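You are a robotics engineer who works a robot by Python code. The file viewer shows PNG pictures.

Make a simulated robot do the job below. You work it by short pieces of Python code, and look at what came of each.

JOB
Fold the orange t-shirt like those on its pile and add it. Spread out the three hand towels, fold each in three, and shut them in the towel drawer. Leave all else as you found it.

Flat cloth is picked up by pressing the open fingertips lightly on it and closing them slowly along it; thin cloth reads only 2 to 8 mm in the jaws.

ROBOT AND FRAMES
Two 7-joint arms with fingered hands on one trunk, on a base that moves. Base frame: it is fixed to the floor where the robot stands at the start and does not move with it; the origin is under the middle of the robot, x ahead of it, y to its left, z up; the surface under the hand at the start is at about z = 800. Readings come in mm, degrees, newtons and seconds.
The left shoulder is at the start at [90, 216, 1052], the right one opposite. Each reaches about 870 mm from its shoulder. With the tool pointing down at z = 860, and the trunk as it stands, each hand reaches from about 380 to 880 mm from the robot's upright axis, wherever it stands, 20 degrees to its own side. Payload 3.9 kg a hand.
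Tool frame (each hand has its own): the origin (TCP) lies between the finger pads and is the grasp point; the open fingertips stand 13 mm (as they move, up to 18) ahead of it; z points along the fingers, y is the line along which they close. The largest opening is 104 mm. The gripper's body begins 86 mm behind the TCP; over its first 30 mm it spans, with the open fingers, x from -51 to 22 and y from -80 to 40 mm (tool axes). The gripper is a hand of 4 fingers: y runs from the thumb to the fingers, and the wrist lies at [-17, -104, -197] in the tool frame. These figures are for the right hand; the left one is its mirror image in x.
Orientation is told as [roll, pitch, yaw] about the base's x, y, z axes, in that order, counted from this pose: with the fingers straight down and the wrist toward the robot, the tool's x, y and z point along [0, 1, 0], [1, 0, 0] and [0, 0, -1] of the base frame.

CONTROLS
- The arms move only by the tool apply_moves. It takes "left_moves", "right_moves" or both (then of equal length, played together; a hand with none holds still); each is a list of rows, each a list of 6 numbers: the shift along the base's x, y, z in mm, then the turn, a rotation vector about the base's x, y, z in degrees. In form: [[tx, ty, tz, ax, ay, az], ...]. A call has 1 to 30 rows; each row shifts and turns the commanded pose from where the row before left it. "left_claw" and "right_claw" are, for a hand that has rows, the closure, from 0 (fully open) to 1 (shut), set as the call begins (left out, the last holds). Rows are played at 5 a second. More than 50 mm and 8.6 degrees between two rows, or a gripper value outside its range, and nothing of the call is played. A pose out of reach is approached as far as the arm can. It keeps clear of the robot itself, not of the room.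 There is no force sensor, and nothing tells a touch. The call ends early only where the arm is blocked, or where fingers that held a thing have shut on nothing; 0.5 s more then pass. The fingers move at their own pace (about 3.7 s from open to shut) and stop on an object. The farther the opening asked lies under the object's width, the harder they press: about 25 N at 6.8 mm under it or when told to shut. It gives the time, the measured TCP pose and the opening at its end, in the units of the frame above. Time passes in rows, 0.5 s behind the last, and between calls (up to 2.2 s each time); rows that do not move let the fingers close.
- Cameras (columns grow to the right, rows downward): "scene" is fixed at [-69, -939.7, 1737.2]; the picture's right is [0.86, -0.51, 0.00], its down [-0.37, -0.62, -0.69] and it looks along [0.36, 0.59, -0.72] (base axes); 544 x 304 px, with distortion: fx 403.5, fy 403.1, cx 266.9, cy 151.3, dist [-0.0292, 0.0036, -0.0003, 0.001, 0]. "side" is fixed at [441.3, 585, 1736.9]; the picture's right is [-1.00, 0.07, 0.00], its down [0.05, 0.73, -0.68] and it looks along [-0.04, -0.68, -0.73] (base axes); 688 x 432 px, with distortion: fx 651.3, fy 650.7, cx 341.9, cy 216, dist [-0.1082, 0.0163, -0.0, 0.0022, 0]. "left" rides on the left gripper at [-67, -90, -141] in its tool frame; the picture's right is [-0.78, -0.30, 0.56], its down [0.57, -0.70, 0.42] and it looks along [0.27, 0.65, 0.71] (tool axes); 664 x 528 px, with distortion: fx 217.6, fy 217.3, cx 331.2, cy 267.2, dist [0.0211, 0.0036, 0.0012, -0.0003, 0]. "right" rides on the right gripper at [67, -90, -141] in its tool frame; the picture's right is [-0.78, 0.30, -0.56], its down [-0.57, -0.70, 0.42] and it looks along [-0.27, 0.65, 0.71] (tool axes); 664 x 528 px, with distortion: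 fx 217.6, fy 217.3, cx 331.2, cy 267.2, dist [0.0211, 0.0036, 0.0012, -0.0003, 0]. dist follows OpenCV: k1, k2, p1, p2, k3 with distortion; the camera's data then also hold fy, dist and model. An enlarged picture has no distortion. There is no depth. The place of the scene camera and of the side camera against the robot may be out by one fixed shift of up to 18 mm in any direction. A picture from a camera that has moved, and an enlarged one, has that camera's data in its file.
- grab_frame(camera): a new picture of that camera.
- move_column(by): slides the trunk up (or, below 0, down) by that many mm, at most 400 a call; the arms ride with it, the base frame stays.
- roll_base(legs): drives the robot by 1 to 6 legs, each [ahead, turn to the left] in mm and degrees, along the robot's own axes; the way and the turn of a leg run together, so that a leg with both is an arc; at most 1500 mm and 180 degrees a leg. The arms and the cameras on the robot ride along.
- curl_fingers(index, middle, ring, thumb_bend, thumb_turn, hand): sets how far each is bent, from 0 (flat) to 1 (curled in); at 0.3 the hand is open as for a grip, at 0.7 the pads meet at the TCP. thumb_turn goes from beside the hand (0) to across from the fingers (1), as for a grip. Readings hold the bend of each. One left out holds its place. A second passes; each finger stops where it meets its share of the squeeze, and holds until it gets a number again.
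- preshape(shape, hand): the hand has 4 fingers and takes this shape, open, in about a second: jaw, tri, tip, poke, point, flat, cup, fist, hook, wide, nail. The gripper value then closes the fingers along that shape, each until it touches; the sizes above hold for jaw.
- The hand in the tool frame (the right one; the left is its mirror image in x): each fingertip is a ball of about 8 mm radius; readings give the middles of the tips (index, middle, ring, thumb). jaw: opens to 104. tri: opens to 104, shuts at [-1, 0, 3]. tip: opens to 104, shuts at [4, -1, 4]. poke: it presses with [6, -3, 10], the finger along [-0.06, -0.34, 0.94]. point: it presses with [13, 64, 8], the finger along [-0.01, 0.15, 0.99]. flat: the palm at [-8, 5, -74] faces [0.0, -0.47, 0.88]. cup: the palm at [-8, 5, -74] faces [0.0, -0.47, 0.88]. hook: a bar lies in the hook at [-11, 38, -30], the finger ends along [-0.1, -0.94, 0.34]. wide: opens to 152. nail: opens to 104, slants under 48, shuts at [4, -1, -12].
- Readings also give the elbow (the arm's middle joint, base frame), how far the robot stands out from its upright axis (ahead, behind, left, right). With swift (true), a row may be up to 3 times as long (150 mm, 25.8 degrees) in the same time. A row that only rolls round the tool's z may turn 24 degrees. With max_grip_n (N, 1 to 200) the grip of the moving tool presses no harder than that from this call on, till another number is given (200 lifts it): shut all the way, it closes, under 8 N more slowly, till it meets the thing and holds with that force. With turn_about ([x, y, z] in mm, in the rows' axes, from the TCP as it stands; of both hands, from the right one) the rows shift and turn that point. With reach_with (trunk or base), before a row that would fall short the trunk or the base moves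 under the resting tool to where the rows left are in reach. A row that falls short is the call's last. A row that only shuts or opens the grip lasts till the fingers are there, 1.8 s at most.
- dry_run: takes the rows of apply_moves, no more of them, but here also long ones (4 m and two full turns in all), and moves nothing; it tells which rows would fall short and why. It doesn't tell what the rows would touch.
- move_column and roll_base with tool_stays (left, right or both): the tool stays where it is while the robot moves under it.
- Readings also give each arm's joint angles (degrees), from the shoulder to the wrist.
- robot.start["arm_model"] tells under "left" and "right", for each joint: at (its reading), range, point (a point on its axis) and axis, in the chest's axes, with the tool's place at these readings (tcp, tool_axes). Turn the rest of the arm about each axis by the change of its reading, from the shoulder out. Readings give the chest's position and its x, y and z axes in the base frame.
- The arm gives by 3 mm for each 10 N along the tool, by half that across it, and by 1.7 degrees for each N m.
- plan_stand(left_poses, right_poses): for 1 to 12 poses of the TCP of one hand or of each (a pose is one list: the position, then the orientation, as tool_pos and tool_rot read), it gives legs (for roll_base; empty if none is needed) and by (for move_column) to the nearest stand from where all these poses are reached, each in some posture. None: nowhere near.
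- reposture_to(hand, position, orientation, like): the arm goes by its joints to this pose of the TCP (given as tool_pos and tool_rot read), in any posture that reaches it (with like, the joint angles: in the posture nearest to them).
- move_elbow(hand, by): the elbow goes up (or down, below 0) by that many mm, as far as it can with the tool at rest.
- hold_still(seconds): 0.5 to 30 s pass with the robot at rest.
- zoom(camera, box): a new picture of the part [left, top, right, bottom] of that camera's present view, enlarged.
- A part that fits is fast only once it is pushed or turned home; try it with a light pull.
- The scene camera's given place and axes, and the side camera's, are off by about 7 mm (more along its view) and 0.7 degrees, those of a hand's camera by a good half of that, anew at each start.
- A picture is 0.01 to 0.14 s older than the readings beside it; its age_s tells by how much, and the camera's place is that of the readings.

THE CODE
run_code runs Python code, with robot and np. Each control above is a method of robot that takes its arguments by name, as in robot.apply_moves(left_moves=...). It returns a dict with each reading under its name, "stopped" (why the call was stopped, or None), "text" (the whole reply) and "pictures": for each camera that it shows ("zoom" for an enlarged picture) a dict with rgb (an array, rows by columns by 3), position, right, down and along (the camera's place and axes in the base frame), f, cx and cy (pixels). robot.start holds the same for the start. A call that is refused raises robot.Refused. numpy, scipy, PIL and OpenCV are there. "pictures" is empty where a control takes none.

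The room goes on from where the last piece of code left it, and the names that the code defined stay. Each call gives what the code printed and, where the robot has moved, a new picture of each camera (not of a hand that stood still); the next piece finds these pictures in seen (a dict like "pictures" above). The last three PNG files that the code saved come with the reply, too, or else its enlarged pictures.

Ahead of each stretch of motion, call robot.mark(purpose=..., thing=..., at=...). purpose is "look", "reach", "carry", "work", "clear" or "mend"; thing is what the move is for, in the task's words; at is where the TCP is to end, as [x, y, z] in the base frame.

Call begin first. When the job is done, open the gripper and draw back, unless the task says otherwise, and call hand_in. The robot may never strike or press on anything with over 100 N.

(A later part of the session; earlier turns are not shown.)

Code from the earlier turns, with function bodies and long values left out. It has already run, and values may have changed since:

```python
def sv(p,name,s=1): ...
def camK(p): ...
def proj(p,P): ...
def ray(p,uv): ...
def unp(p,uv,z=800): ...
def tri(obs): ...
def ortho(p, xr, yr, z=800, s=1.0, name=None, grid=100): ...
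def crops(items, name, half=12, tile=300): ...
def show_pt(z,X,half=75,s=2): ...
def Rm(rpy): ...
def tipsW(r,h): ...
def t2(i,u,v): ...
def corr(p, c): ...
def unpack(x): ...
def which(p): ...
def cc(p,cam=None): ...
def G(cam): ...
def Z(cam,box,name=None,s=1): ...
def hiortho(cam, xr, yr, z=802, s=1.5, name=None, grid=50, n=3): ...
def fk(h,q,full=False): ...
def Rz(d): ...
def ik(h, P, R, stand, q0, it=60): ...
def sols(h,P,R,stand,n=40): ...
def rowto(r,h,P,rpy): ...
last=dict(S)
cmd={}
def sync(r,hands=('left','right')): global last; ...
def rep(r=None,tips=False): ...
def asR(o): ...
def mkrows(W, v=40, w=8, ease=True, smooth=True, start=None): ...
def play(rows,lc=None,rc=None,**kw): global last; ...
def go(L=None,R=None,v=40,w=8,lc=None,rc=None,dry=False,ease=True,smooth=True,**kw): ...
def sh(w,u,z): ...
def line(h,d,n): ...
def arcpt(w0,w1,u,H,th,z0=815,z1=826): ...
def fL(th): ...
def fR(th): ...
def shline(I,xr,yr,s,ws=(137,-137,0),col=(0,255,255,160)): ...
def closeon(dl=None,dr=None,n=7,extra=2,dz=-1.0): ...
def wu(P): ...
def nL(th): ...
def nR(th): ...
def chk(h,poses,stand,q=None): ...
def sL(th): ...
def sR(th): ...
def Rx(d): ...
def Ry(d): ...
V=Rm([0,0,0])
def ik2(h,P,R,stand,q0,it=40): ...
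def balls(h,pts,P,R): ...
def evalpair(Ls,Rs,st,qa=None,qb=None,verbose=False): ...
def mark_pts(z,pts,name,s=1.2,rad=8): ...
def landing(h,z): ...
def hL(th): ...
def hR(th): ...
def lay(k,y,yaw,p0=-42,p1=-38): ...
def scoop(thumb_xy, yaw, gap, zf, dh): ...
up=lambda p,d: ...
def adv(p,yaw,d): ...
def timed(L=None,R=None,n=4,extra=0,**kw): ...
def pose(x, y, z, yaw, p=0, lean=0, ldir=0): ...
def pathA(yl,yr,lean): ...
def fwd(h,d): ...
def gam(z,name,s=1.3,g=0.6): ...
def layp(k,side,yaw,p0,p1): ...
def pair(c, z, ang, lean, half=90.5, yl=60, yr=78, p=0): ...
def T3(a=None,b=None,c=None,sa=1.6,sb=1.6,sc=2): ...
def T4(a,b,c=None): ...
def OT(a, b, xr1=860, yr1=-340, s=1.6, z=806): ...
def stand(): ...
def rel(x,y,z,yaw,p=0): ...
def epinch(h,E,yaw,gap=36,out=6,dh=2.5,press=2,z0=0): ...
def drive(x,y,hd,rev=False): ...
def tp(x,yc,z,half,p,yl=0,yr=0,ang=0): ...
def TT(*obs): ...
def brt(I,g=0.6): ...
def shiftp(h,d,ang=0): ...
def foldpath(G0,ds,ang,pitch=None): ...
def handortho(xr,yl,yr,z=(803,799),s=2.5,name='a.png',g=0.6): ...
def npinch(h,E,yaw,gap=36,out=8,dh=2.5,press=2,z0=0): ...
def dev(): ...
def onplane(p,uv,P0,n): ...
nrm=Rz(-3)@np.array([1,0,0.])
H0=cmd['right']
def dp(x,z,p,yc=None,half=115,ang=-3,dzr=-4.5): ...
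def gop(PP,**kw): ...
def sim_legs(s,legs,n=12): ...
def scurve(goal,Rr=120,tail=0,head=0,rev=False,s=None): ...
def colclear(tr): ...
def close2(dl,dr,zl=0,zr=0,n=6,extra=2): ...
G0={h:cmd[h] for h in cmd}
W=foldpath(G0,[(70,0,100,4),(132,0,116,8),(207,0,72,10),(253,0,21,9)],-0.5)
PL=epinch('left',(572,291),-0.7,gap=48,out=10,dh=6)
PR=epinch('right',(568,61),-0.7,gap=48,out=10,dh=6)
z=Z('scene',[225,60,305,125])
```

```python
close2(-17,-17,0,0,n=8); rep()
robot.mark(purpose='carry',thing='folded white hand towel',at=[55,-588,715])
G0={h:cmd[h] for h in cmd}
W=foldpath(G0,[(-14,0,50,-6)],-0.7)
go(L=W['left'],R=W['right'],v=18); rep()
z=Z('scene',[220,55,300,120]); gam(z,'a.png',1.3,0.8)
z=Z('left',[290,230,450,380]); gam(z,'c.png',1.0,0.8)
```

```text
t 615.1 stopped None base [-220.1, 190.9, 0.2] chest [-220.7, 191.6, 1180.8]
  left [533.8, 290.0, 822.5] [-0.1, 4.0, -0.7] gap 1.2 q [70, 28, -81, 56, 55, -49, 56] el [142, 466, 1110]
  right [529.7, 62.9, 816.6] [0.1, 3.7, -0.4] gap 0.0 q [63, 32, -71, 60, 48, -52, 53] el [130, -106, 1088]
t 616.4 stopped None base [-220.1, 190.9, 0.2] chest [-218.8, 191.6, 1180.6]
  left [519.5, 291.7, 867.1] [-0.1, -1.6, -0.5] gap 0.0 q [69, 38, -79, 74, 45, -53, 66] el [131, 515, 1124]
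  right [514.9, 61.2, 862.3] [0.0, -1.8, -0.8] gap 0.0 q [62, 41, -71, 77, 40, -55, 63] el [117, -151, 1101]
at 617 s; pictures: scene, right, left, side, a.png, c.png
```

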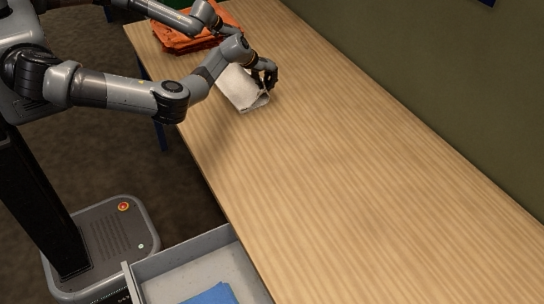

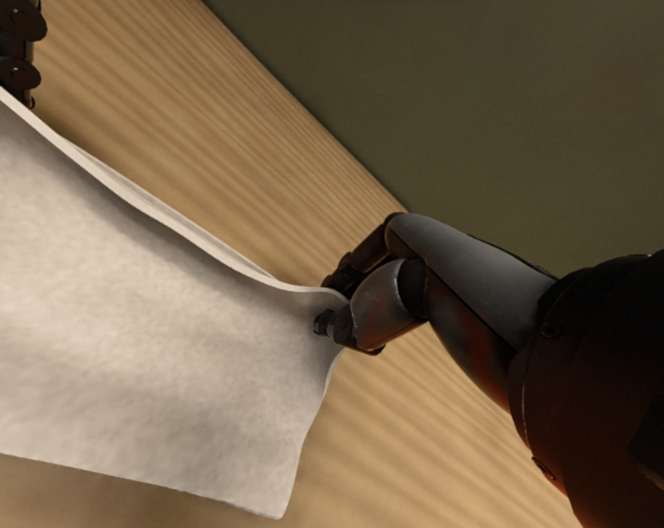

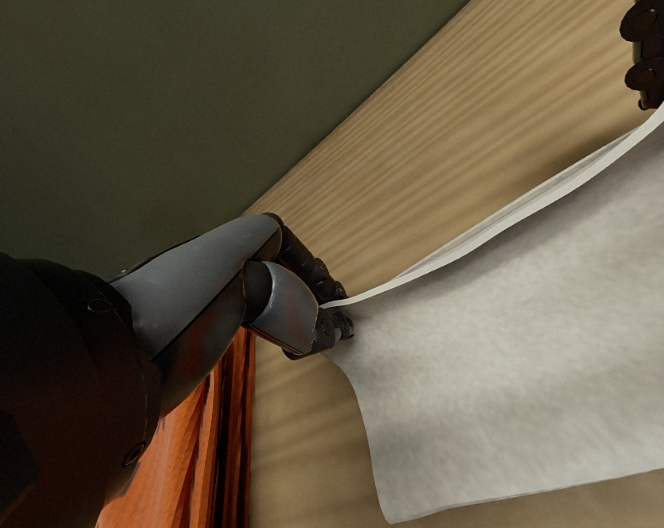

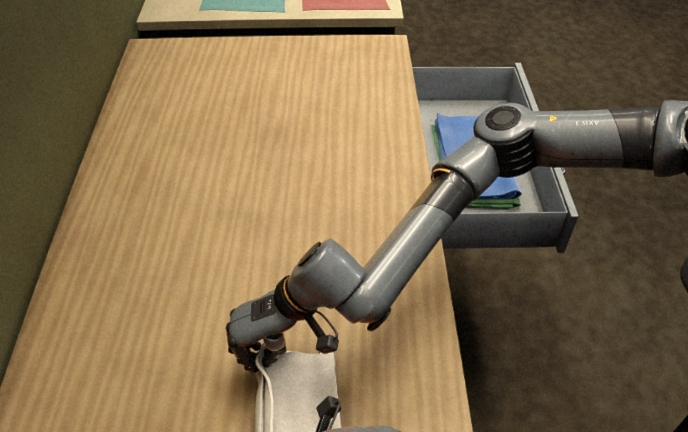

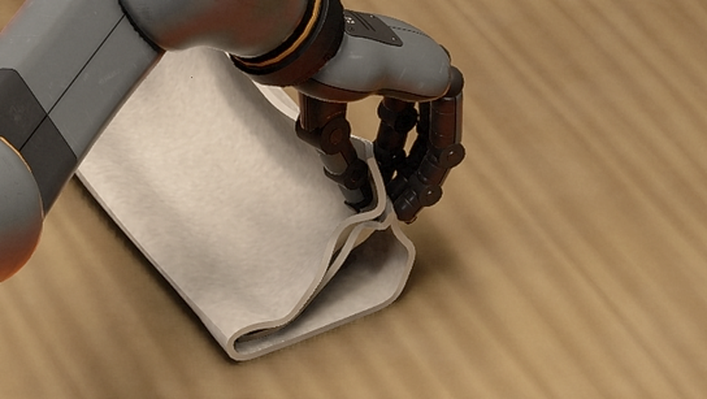

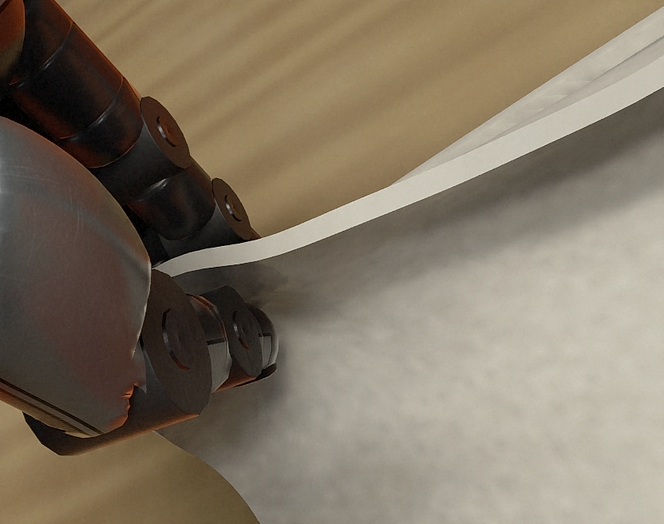

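```python
W=foldpath(G0,[(-55,0,125,-11),(-115,0,192,-14)],-0.7)
go(L=W['left'],R=W['right'],v=28); rep()
legs,c=scurve((-535,-553,-2.3),100,head=90,rev=True); tr=sim_legs(stand(),legs); print(legs,c,colclear(tr))
for x,y,h in tr[10:30:2]: print(np.round([x,y,h]),[np.round(np.array([x,y])+Rz(h)[:2,:2]@[665,s_]) for s_ in (155,0,-155)])
z=Z('scene',[160,10,290,130]); gam(z,'a.png',1.3,0.8)
```

```text
t 618.8 stopped None base [-220.1, 190.9, 0.2] chest [-218.7, 191.7, 1180.9]
  left [417.9, 293.2, 1009.1] [-0.2, -9.9, -0.6] gap 0.0 q [71, 61, -73, 115, 39, -69, 80] el [86, 604, 1184]
  right [413.3, 62.2, 1003.7] [-0.2, -9.9, -0.9] gap 0.0 q [60, 62, -62, 117, 36, -72, 75] el [70, -234, 1150]
[[-90.0, 0.0], [-152.9, 87.6], [-551.8, 0.0], [-157.2, -90.1]] 3.2311742677852644e-26 163.2966604291298
[-295.  191.    0.] [array([369., 348.]), array([370., 193.]), array([370.,  38.])]
[-310.  191.    0.] [array([354., 348.]), array([355., 193.]), array([355.,  38.])]
[-335.  187.   15.] [array([268., 507.]), array([308., 357.]), array([347., 207.])]
[-359.  178.   29.] [array([144., 639.]), array([221., 504.]), array([297., 369.])]
[-379.  163.   44.] [array([ -9., 736.]), array([ 99., 624.]), array([207., 513.])]
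[-395.  143.   59.] [array([-181.,  791.]), array([-49., 710.]), array([ 84., 630.])]
[-405.  119.   73.] [array([-362.,  801.]), array([-213.,  756.]), array([-65., 711.])]
[-410.   94.   88.] [array([-539.,  765.]), array([-384.,  759.]), array([-229.,  753.])]
[-413.    3.   88.] [array([-543.,  673.]), array([-388.,  667.]), array([-233.,  661.])]
[-417.  -89.   88.] [array([-546.,  581.]), array([-391.,  575.]), array([-236.,  569.])]
at 619 s; pictures: scene, right, left, side, a.png
```

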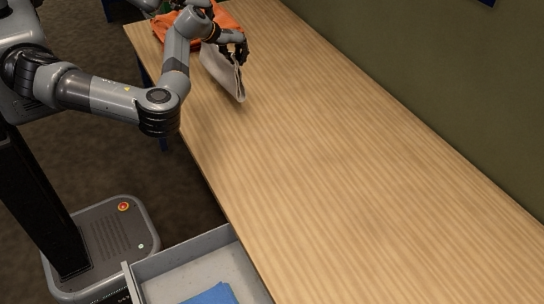

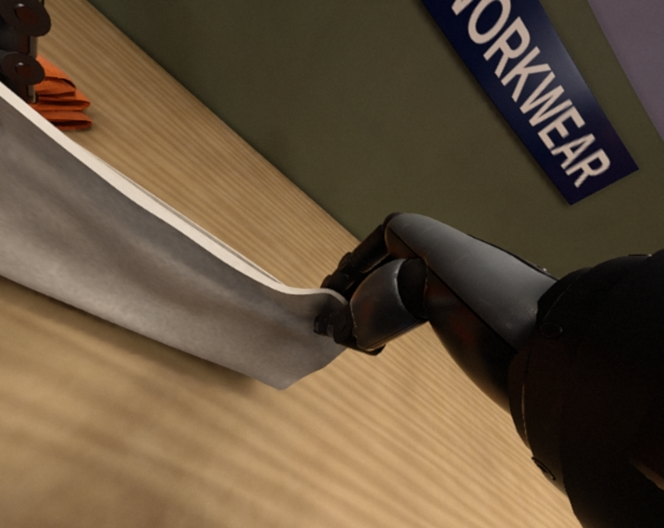

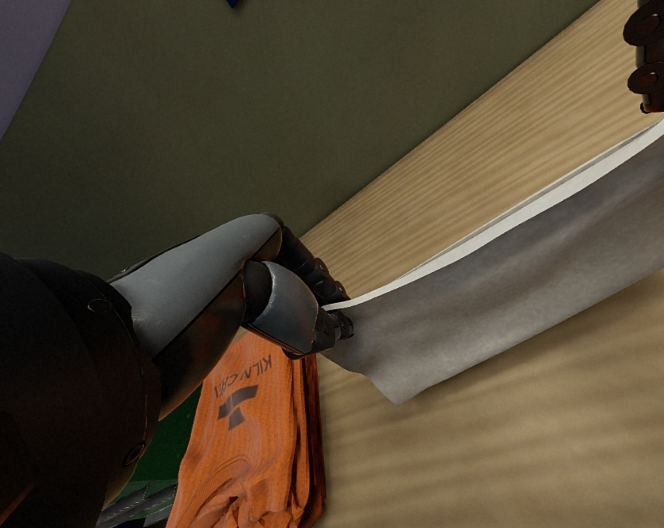

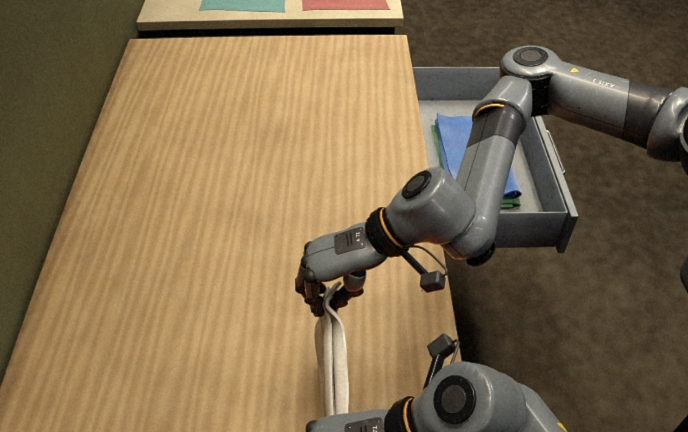

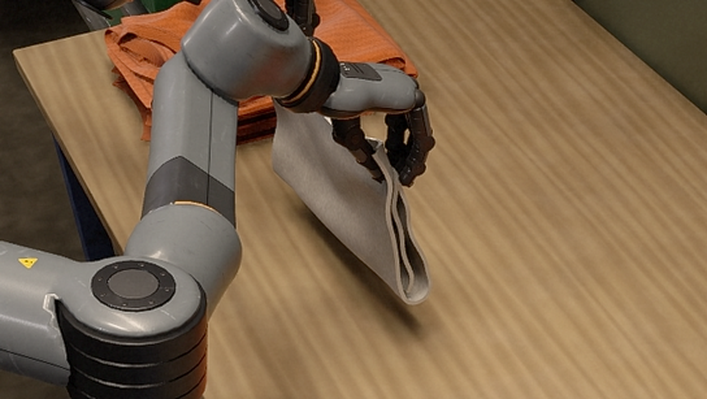

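```python
legs,c=scurve((-535,-553,-2.3),95,head=130,rev=True); tr=sim_legs(stand(),legs); print(legs,c,colclear(tr))
r=robot.roll_base(legs=legs); sync(r); rep()
z=Z('side',[400,20,580,200]); gam(z,'a.png',1.2,0.8)
z2=Z('scene',[130,180,310,304]); gam(z2,'b.png',1.4,0.8)
```

```text
[[-130.0, 0.0], [-150.4, 90.7], [-550.6, 0.0], [-154.5, -93.2]] 3.2311742677852644e-26 157.9703770419602
t 632.6 stopped None base [-541.8, -542.1, -5.3] chest [-540.8, -546.6, 1180.9]
  left [102.9, -507.9, 1008.6] [-0.1, -9.7, -6.5] gap 0.0 q [71, 61, -72, 115, 39, -69, 79] el [-197, -167, 1183]
  right [76.6, -736.5, 1003.3] [-0.1, -9.9, -6.5] gap 0.0 q [60, 62, -62, 117, 36, -72, 75] el [-294, -998, 1149]
at 633 s; pictures: scene, right, left, side, a.png, b.png
```

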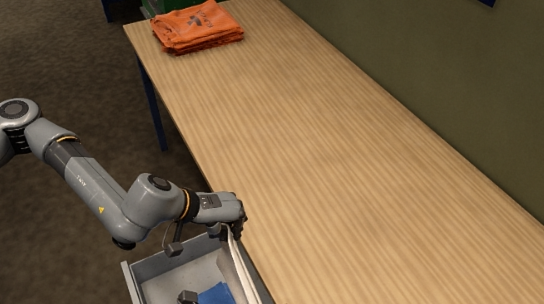

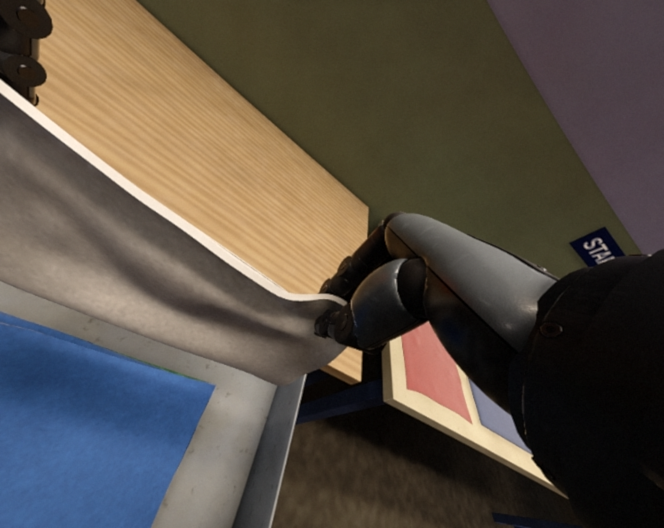

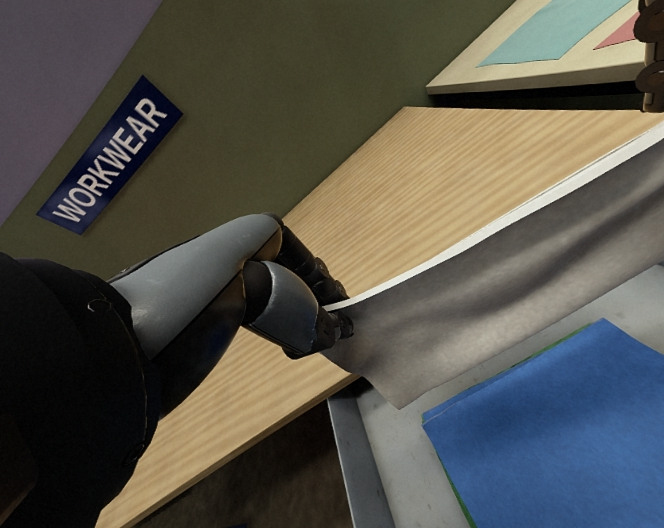

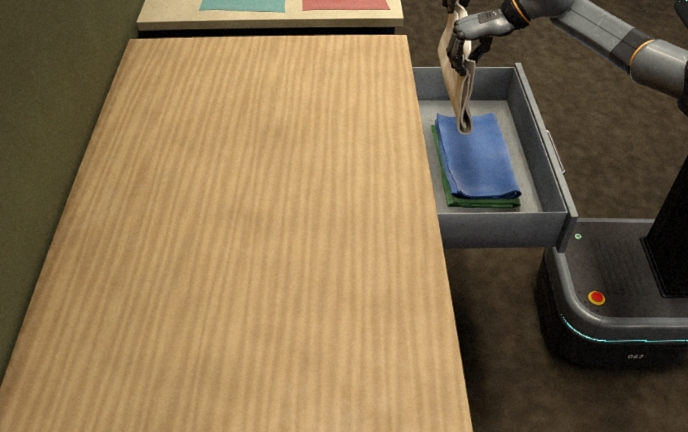

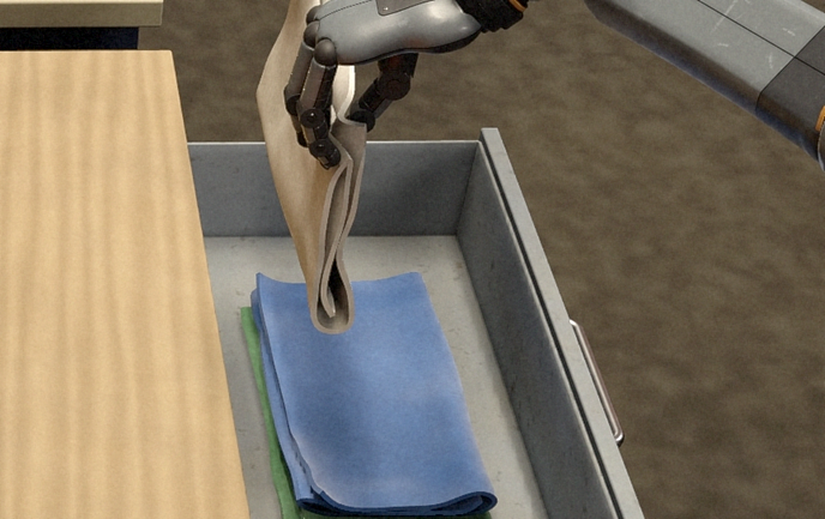

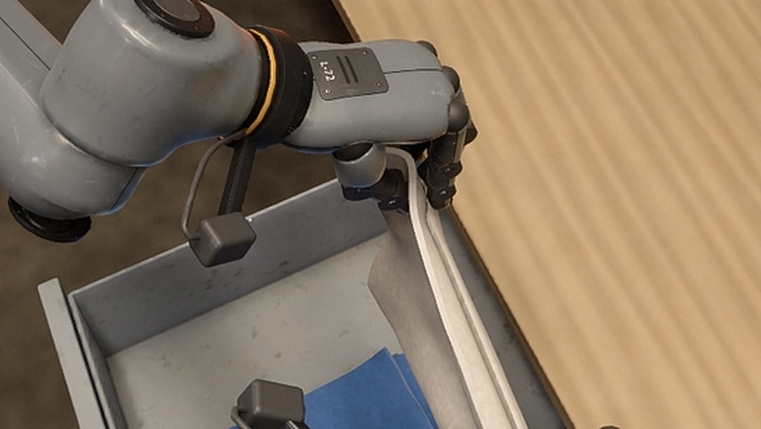

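```python
ny=Rz(-6.5)@np.array([0,1,0.]); Le=cmd['left'][0]+ny*35; Re=cmd['right'][0]-ny*35
for uv in [(333,333),(311,315),(353,310)]: print(onplane(z,np.array(uv)/1.2,Le,ny).round(), (onplane(z,np.array(uv)/1.2,Le,ny)-Le).round())
pr=G('right'); pl=G('left')
print('right end',(onplane(pr,(278,386),Re,ny)-Re).round(),'left end',(onplane(pl,(399,408),Le,ny)-Le).round())
# height of blue's corners
print('blue far-left top corner',tri([(z2,np.array([385,349])/1.4),(pl,(422,427))]))
for uv in [(480,493),(480,512),(420,503),(330,505)]: print(onplane(z,np.array(uv)/1.2,[0,-440,0],np.array([0,1,0.])).round())
```

```text
[  88. -471.  856.] [ -18.    2. -153.]
[ 107. -473.  872.] [   0.   -0. -136.]
[  77. -470.  878.] [ -30.    3. -130.]
right end [ -16.    2. -138.] left end [ -35.    4. -158.]
blue far-left top corner (array([  85.2, -435.1,  680.9]), [0.7, 0.7])
[ -46. -440.  708.]
[ -51. -440.  686.]
[   1. -440.  700.]
[  75. -440.  703.]
at 633 s; pictures: none, as the robot has not moved
```

```python
def dq(x,z,p,ang): return dp(x,z,p,yc=-581-0.052*(x+50),half=115.2,ang=ang)
PP=[dq(10,965,-10,-6),dq(-49,900,-10,-5.5),dq(-51,848,-10,-5.5),dq(-3,808,-11,-4.5),dq(42,754,-9,-3.3),dq(57,724,-6,-3)]
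gop(PP,v=26,dry=True)
gop(PP,v=26); rep(); dev()
z=Z('side',[410,60,590,240]); gam(z,'a.png',1.2,0.8)
hiortho('side',(-200,200),(-850,-330),700,1.6,'b.png',50,3)
```

```text
17 rows: every row is in reach
left fingertips at the last pose, as now bent (base frame): [[67.0, -479.0, 721.0], [67.0, -461.0, 720.0], [64.0, -443.0, 724.0], [49.0, -471.0, 720.0]]
right fingertips at the last pose, as now bent (base frame): [[56.0, -695.0, 717.0], [55.0, -713.0, 715.0], [50.0, -731.0, 719.0], [37.0, -704.0, 716.0]]
t 637.0 stopped None base [-541.8, -542.1, -5.3] chest [-541.3, -546.7, 1180.4]
  left [62.8, -471.5, 724.4] [-0.1, -6.0, -3.1] gap 0.0 q [48, 49, -87, 95, 7, -52, 98] el [-226, -180, 1058]
  right [50.7, -701.0, 720.0] [0.1, -6.1, -3.3] gap 0.0 q [44, 43, -81, 90, 6, -51, 89] el [-301, -945, 1030]
{'left': array([-0.2,  0. ,  0.4]), 'right': array([-0.3,  0.6,  0.5])}
at 637 s; pictures: scene, right, left, side, a.png, b.png
```

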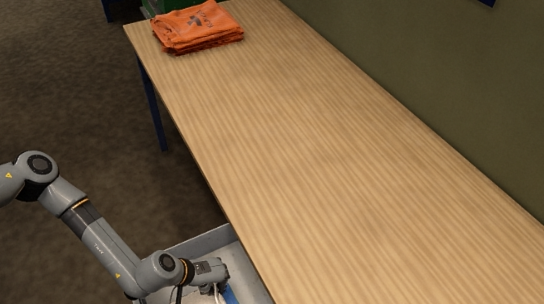

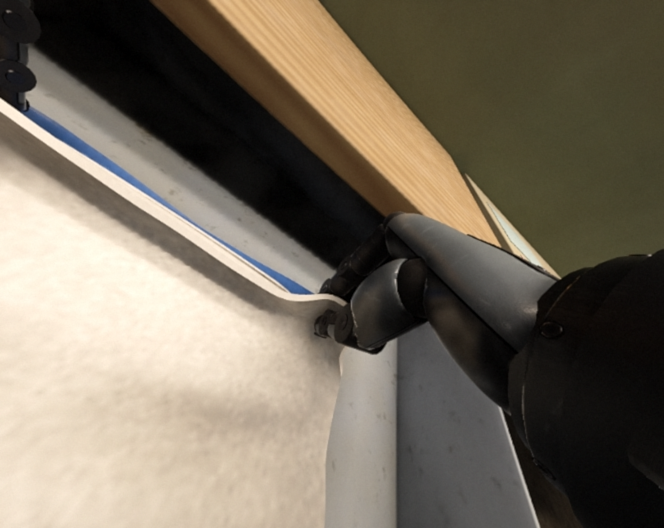

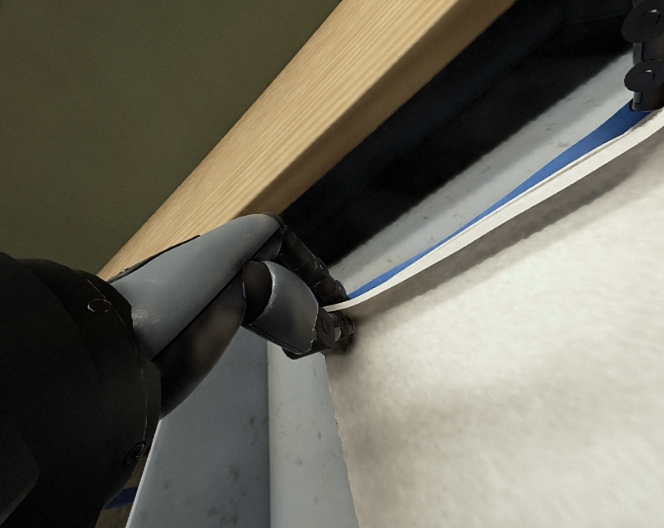

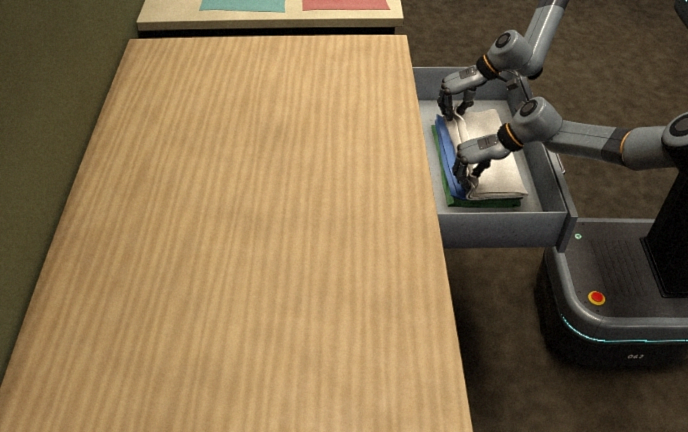

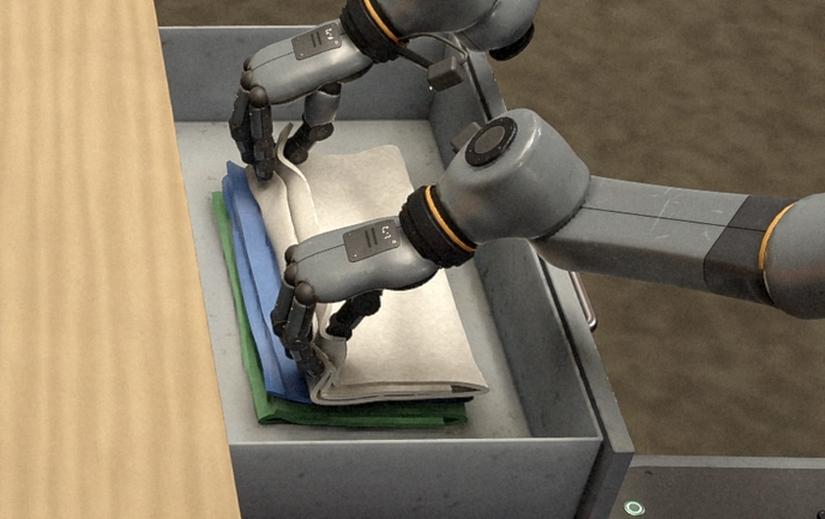

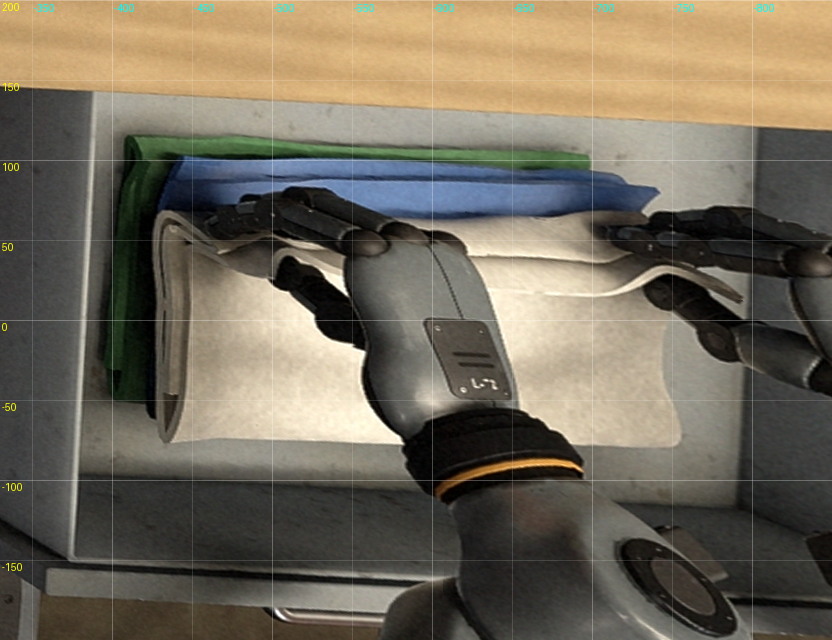

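```python
robot.mark(purpose='clear',thing='folded white hand towel',at=[50,-587,830])
play({h:line(h,fwd(h,16)+[0,0,0],7) for h in ('left','right')},lc=1-42/104,rc=1-42/104)
gop([dq(70,768,-6,-3),dq(45,835,-8,-3)],v=30); rep()
z=Z('side',[410,80,570,240]); gam(z,'a.png',1.2,0.8)
hiortho('side',(-200,200),(-850,-330),705,1.6,'b.png',50,3)
handortho((-130,150),(-640,-380),(-800,-540),(708,704),2.2,'c.png',1.0)
```

```text
t 640.3 stopped None base [-541.8, -542.1, -5.3] chest [-540.9, -546.7, 1180.3]
  left [51.1, -470.7, 835.2] [0.2, -8.0, -3.1] gap 42.0 q [54, 60, -83, 114, 15, -62, 94] el [-228, -146, 1111]
  right [38.8, -700.7, 830.9] [0.2, -8.1, -3.1] gap 41.8 q [49, 54, -77, 110, 14, -62, 86] el [-302, -982, 1082]
at 640 s; pictures: scene, right, left, side, a.png, b.png, c.png
```

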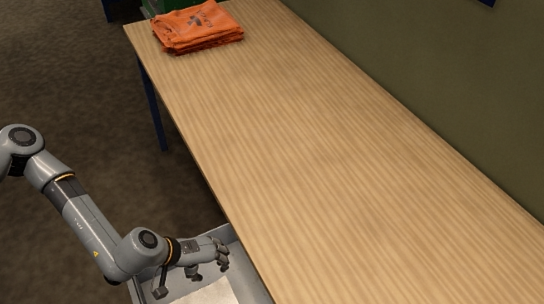

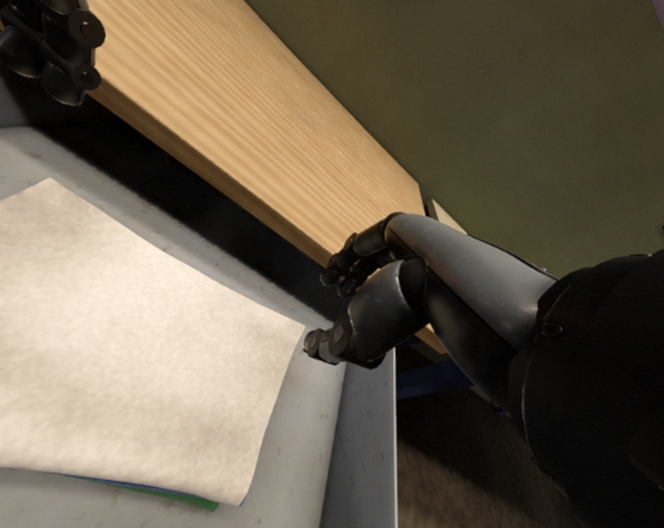

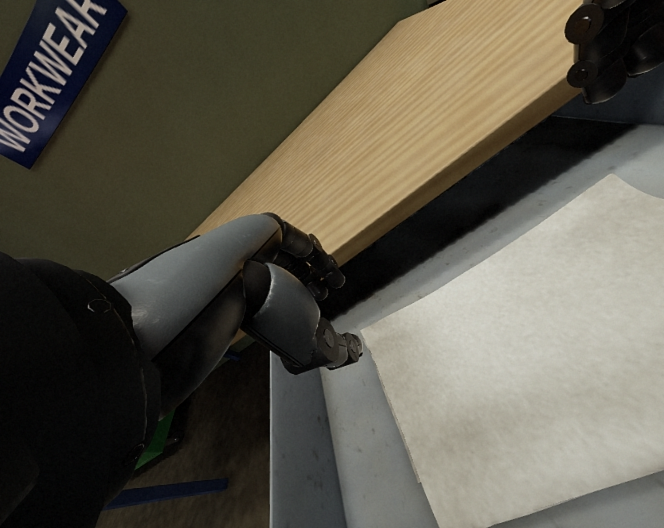

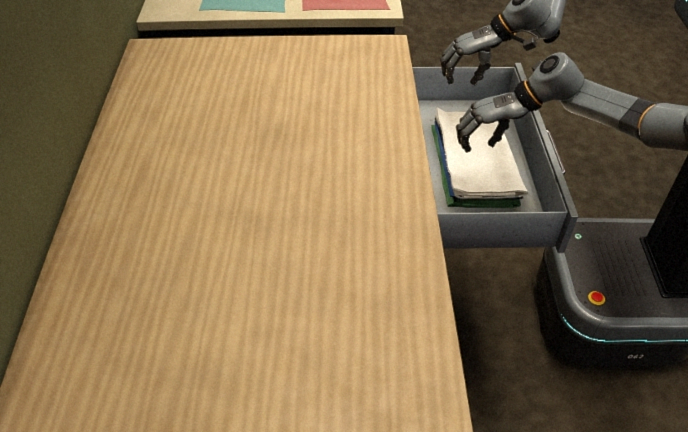

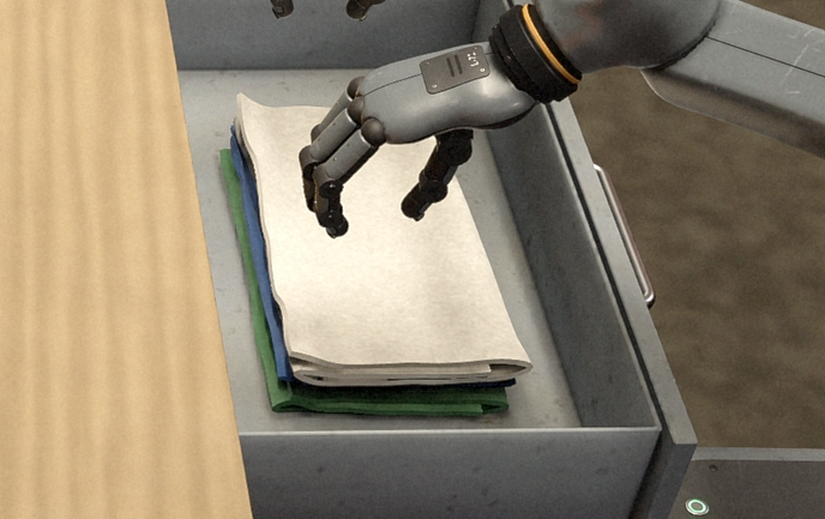

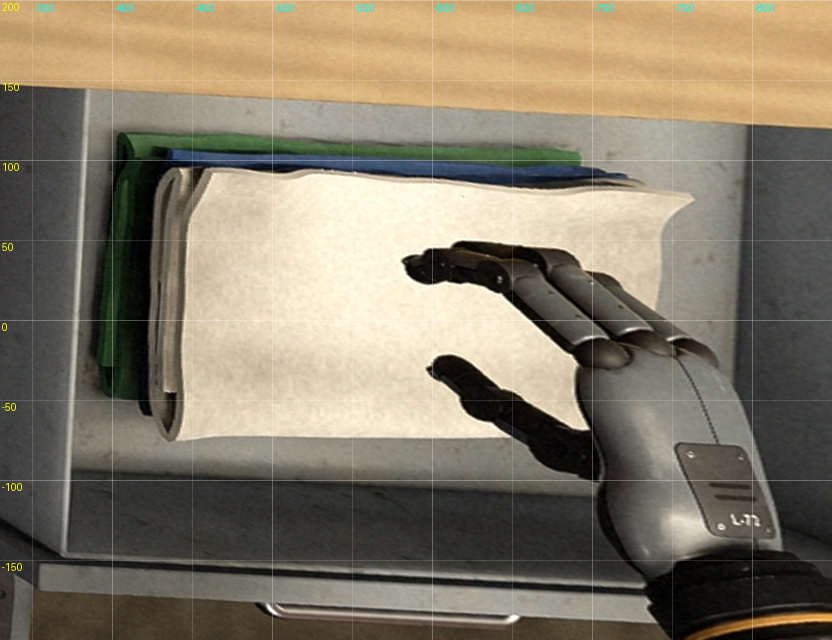

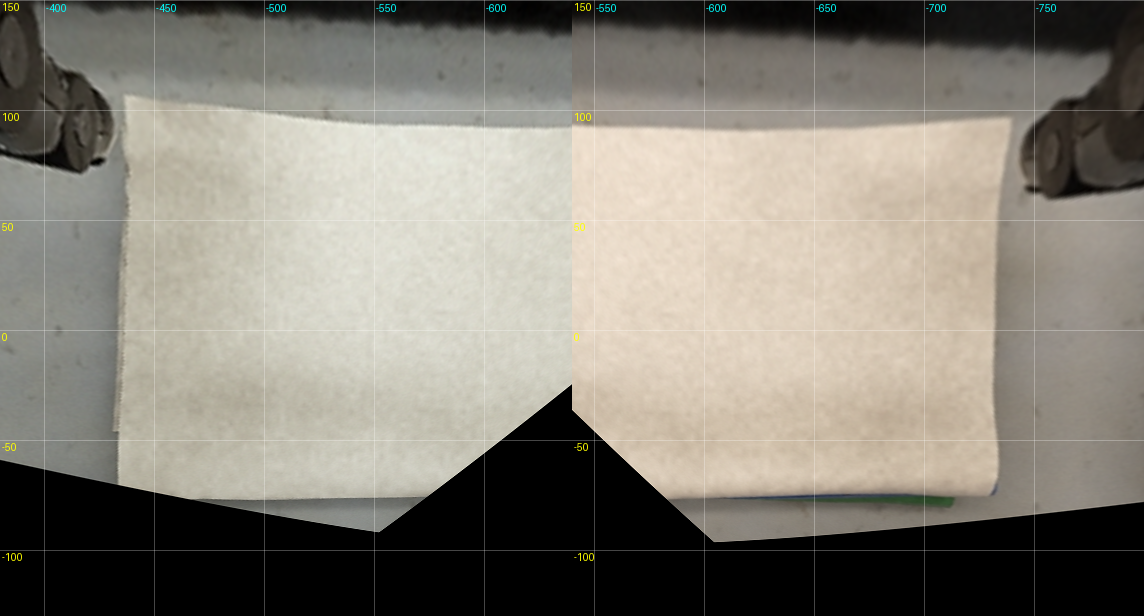

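```python
pr=G('right'); pl=G('left')
print(tri([(pl,(613,174)),(pr,(305,325)),(z,np.array([240,94])/1.2)]), tri([(pl,(360,330)),(pr,(51,178)),(z,np.array([290,351])/1.2)]))
ps=G('side'); mark_pts(z,[[-184,-501,700],[-192,-650,700]],'a.png',1.2,6)
Hc=np.array([115,-586,699.5])-nrm*303
Rc=Rz(-3)@Ry(-41)@V; apc=Rc[:,2]
Wr=[(np.array([-100,-655,828.]),Rz(-3)@Ry(-22)@V),(np.array([-192,-600,795.]),Rz(-3)@Ry(-34)@V),(Hc-apc*45,Rc),(Hc+apc*2,Rc)]
Ll=cmd['left']; 
Wl=[(np.array([55,-440,870.]),Ll[1]),(np.array([60,-410,895.]),Ll[1]),(np.array([62,-400,900.]),Ll[1]),(np.array([62,-400,900.]),Ll[1])]
rows,poses=go(L=Wl,R=Wr,v=36,dry=True)
evalpair(list(zip(*poses['left'])),list(zip(*poses['right'])),stand(),last['left_joint angles'],last['right_joint angles'],True)
rows,poses=go(R=Wr,v=36,dry=True)
evalpair([Ll]*len(poses['right'][0]),list(zip(*poses['right'])),stand(),last['left_joint angles'],last['right_joint angles'],True)
```

```text
(array([  83.8, -729.7,  727.3]), [1.0, 1.0, 1.8]) (array([  97.6, -444.7,  720.9]), [2.7, 2.6, 2.0])
12 rows: every row is in reach
left fingertips at the last pose, as now bent (base frame): [[91.0, -411.0, 901.0], [92.0, -391.0, 901.0], [92.0, -370.0, 905.0], [32.0, -399.0, 894.0]]
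right fingertips at the last pose, as now bent (base frame): [[-161.0, -562.0, 714.0], [-162.0, -582.0, 714.0], [-166.0, -603.0, 717.0], [-207.0, -569.0, 677.0]]
 L [  51 -468  839] [ 39  54 -65 113  12 -67  81] e0 elz1052 | R [  22 -697  830] [ 38  51 -67 113   8 -65  80] e0 elz1039 | m31 clr39
 L [  52 -461  847] [ 39  55 -64 114  13 -67  80] e0 elz1056 | R [ -12 -688  830] [ 33  52 -68 118  -1 -67  84] e0 elz1029 | m26 clr58
 L [  53 -454  856] [ 38  57 -63 116  14 -67  80] e0 elz1061 | R [ -45 -677  830] [ 28  53 -70 123 -11 -70  87] e0 elz1018 | m21 clr86
 L [  54 -446  864] [ 38  58 -62 117  16 -67  79] e0 elz1067 | R [ -78 -665  829] [ 24  52 -73 126 -21 -73  90] e0 elz1006 | m18 clr117
 L [  55 -437  873] [ 38  60 -61 118  17 -67  78] e0 elz1074 | R [-110 -651  827] [ 19  50 -76 127 -32 -76  92] e0 elz990 | m17 clr134
 L [  57 -428  881] [ 38  62 -60 119  19 -66  77] e0 elz1081 | R [-140 -635  821] [ 15  48 -79 126 -42 -78  94] e0 elz974 | m18 clr158
 L [  58 -418  889] [ 38  64 -59 120  20 -66  76] e0 elz1088 | R [-169 -618  810] [ 11  44 -82 123 -52 -79  96] e0 elz959 | m21 clr184
 L [  60 -410  895] [ 38  66 -58 121  22 -65  76] e0 elz1094 | R [-193 -599  794] [  8  40 -86 117 -62 -81 100] e0 elz944 | m23 clr210
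 L [  61 -404  898] [ 38  67 -57 121  23 -64  75] e0 elz1098 | R [-208 -581  769] [  6  36 -88 109 -69 -82 105] e0 elz930 | m23 clr235
 L [  62 -400  900] [ 37  67 -57 121  23 -64  75] e0 elz1100 | R [-217 -569  737] [  5  31 -89  99 -74 -82 111] e0 elz919 | m23 clr263
 L [  62 -400  900] [ 37  67 -57 121  23 -64  75] e0 elz1100 | R [-200 -569  708] [  6  29 -88  92 -74 -80 116] e0 elz915 | m23 clr277
 L [  62 -400  900] [ 37  67 -57 121  23 -64  75] e0 elz1100 | R [-186 -570  698] [  8  28 -88  89 -73 -78 117] e0 elz914 | m23 clr279
12 rows: every row is in reach
right fingertips at the last pose, as now bent (base frame): [[-161.0, -562.0, 714.0], [-162.0, -582.0, 714.0], [-166.0, -603.0, 717.0], [-207.0, -569.0, 677.0]]
 L [  51 -471  835] [ 39  53 -66 113  11 -67  81] e0 elz1049 | R [  22 -697  830] [ 38  51 -67 113   8 -65  80] e0 elz1039 | m31 clr36
 L [  51 -471  835] [ 39  53 -66 113  11 -67  81] e0 elz1048 | R [ -12 -688  830] [ 33  52 -68 118  -1 -67  84] e0 elz1029 | m26 clr47
 L [  51 -471  835] [ 38  53 -65 113  11 -67  81] e0 elz1048 | R [ -45 -677  830] [ 28  53 -70 123 -11 -70  87] e0 elz1018 | m21 clr70
 L [  51 -471  835] [ 38  53 -65 112  11 -67  81] e0 elz1047 | R [ -78 -665  829] [ 24  52 -73 126 -21 -73  90] e0 elz1006 | m18 clr84
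 L [  51 -471  835] [ 38  53 -65 112  11 -67  81] e0 elz1047 | R [-110 -651  827] [ 19  50 -76 127 -32 -76  92] e0 elz990 | m17 clr93
 L [  51 -471  835] [ 38  53 -65 112  11 -67  81] e0 elz1046 | R [-140 -635  821] [ 15  48 -79 126 -42 -78  94] e0 elz974 | m18 clr104
 L [  51 -471  835] [ 38  53 -65 112  11 -67  81] e0 elz1046 | R [-169 -618  810] [ 11  44 -82 123 -52 -79  96] e0 elz959 | m21 clr119
 L [  51 -471  835] [ 38  53 -65 112  11 -67  81] e0 elz1046 | R [-193 -599  794] [  8  40 -86 117 -62 -81 100] e0 elz944 | m27 clr140
 L [  51 -471  835] [ 38  53 -65 112  11 -67  81] e0 elz1045 | R [-208 -581  769] [  6  36 -88 109 -69 -82 105] e0 elz930 | m32 clr163
 L [  51 -471  835] [ 38  53 -65 112  11 -67  81] e0 elz1045 | R [-217 -569  737] [  5  31 -89  99 -74 -82 111] e0 elz919 | m32 clr190
 L [  51 -471  835] [ 38  52 -65 112  11 -67  81] e0 elz1045 | R [-200 -569  708] [  6  29 -88  92 -74 -80 116] e0 elz915 | m32 clr201
 L [  51 -471  835] [ 38  52 -65 112  11 -67  80] e0 elz1045 | R [-186 -570  698] [  8  28 -88  89 -73 -78 117] e0 elz914 | m32 clr201
at 640 s; pictures: scene, side, a.png
```

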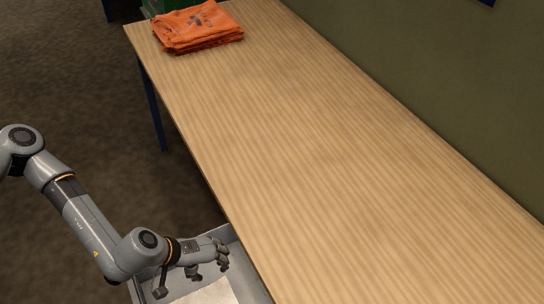

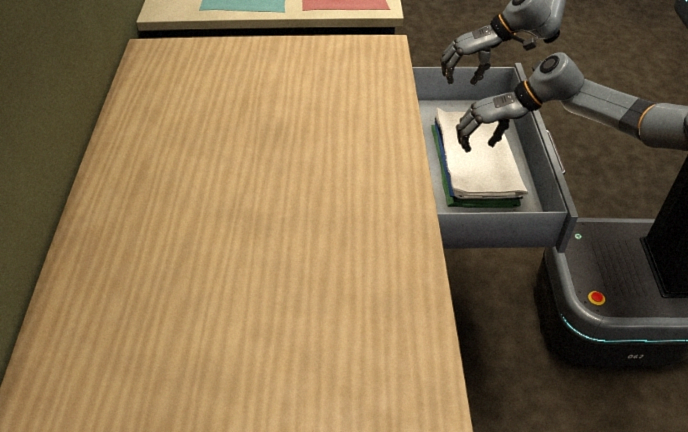

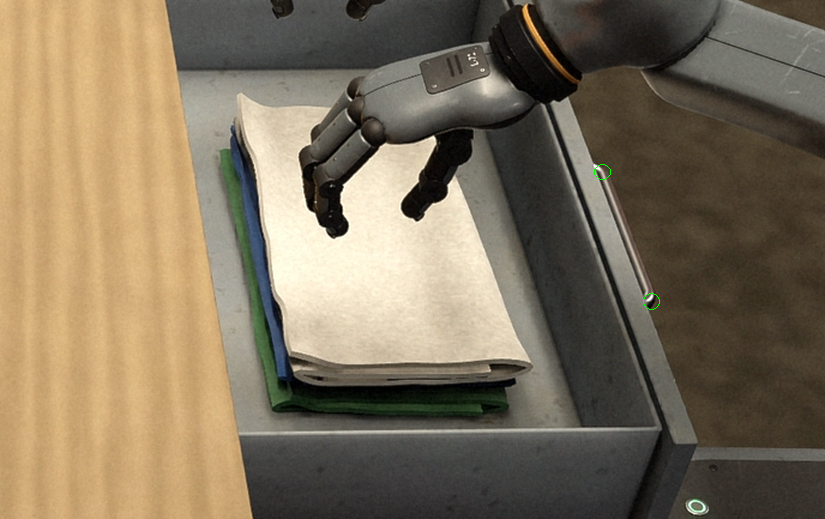

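```python
robot.mark(purpose='reach',thing='towel drawer: handle',at=np.round(Hc).tolist())
go(L=Wl[:3],R=Wr[:3],v=36); rep()
p=G('right'); mark_pts(p,[np.array([121,-516.7,699])-nrm*304,np.array([113,-665.7,700])-nrm*304,np.array([115,-591,699.5])-nrm*304],'a.png',1.4,6)
```

```text
t 642.9 stopped None base [-541.8, -542.1, -5.3] chest [-541.1, -546.7, 1180.7]
  left [61.7, -400.3, 900.4] [0.2, -8.0, -3.2] gap 42.0 q [56, 76, -78, 122, 25, -57, 87] el [-264, -101, 1168]
  right [-217.0, -568.2, 733.5] [0.2, -41.3, -3.4] gap 41.8 q [21, 29, -106, 98, -61, -96, 118] el [-398, -894, 931]
at 643 s; pictures: scene, right, left, side, a.png
```

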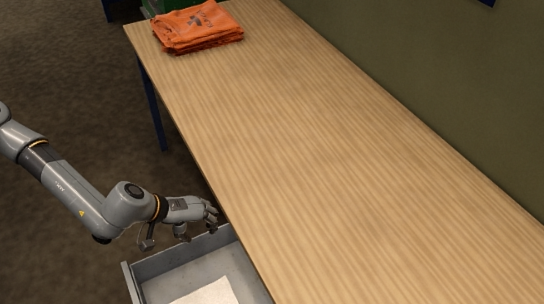

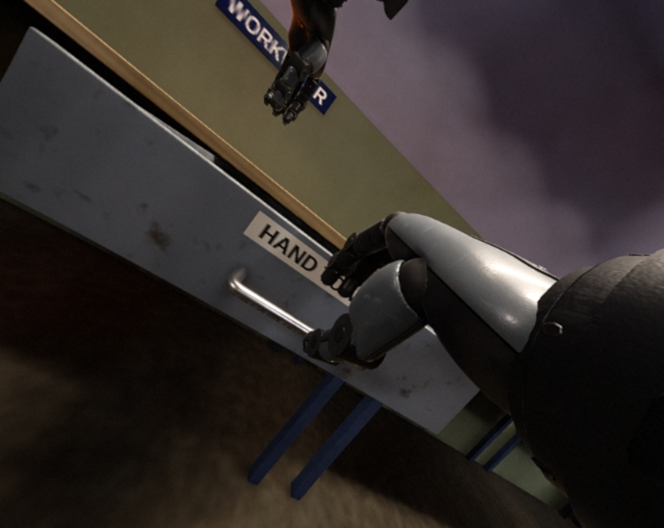

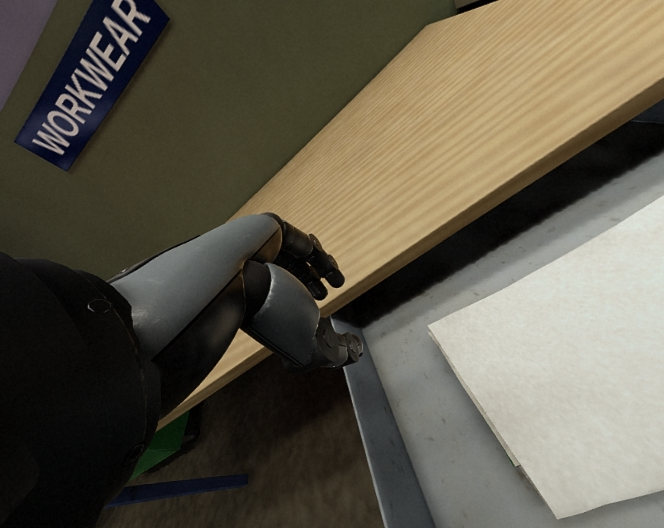

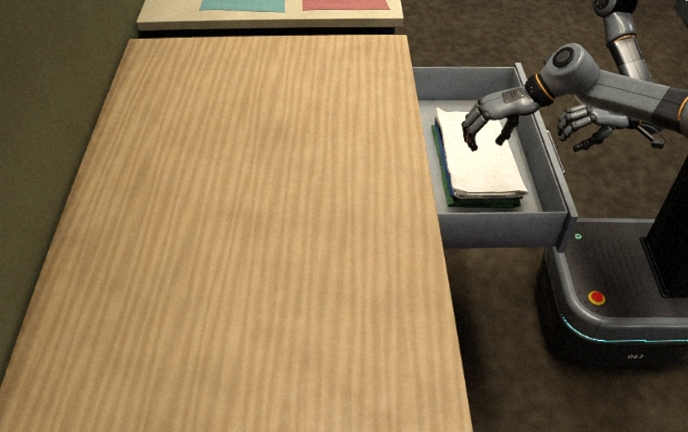

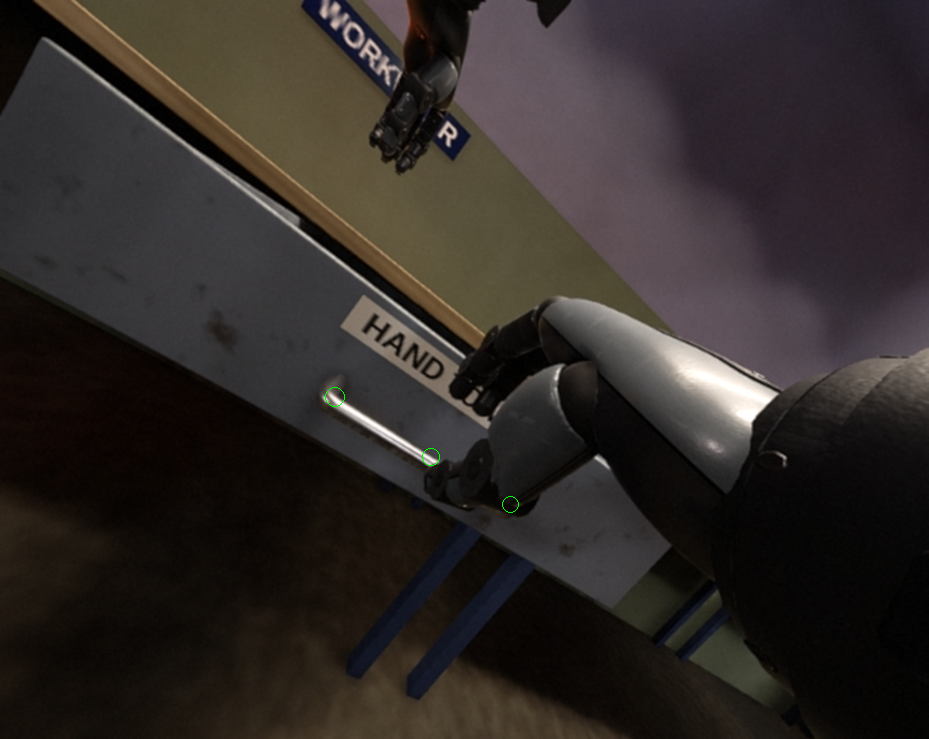

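```python
Hg=(H0[0]-nrm*305+[0,0,-2],Rc)
go(R=[Hg],v=22)
play({'right':np.zeros((1,6))},rc=1); rep(); dev()
robot.mark(purpose='work',thing='towel drawer: push shut',at=np.round(H0[0]).tolist())
go(R=[(H0[0]-nrm*25+[0,0,-2],H0[1])],v=20); rep(); dev()
z=Z('side',[390,50,510,260]); gam(z,'a.png',1.6,0.8)
```

```text
t 646.6 stopped None base [-541.8, -542.1, -5.3] chest [-540.4, -546.6, 1180.7]
  left [62.5, -399.8, 899.8] [0.2, -7.9, -3.2] gap 42.0 q [56, 76, -78, 122, 25, -56, 87] el [-264, -101, 1168]
  right [-186.5, -570.2, 693.5] [-0.1, -41.1, -3.1] gap 4.0 q [22, 26, -104, 88, -59, -90, 123] el [-393, -882, 928]
{'left': array([ 0.5,  0.2, -0.2]), 'right': array([ 0.9, -0. , -2. ])}
t 650.0 stopped None base [-541.8, -542.1, -5.3] chest [-539.4, -547.1, 1180.9]
  left [63.1, -400.3, 899.3] [0.2, -7.9, -3.2] gap 42.0 q [56, 76, -78, 122, 24, -56, 87] el [-264, -101, 1168]
  right [92.4, -585.4, 689.9] [0.0, -46.8, -2.9] gap 2.2 q [42, 11, -94, 45, -51, -61, 140] el [-293, -800, 964]
{'left': array([ 1.1, -0.3, -0.7]), 'right': array([ 0.2, -0.6, -5.6])}
at 650 s; pictures: scene, right, side, a.png
```

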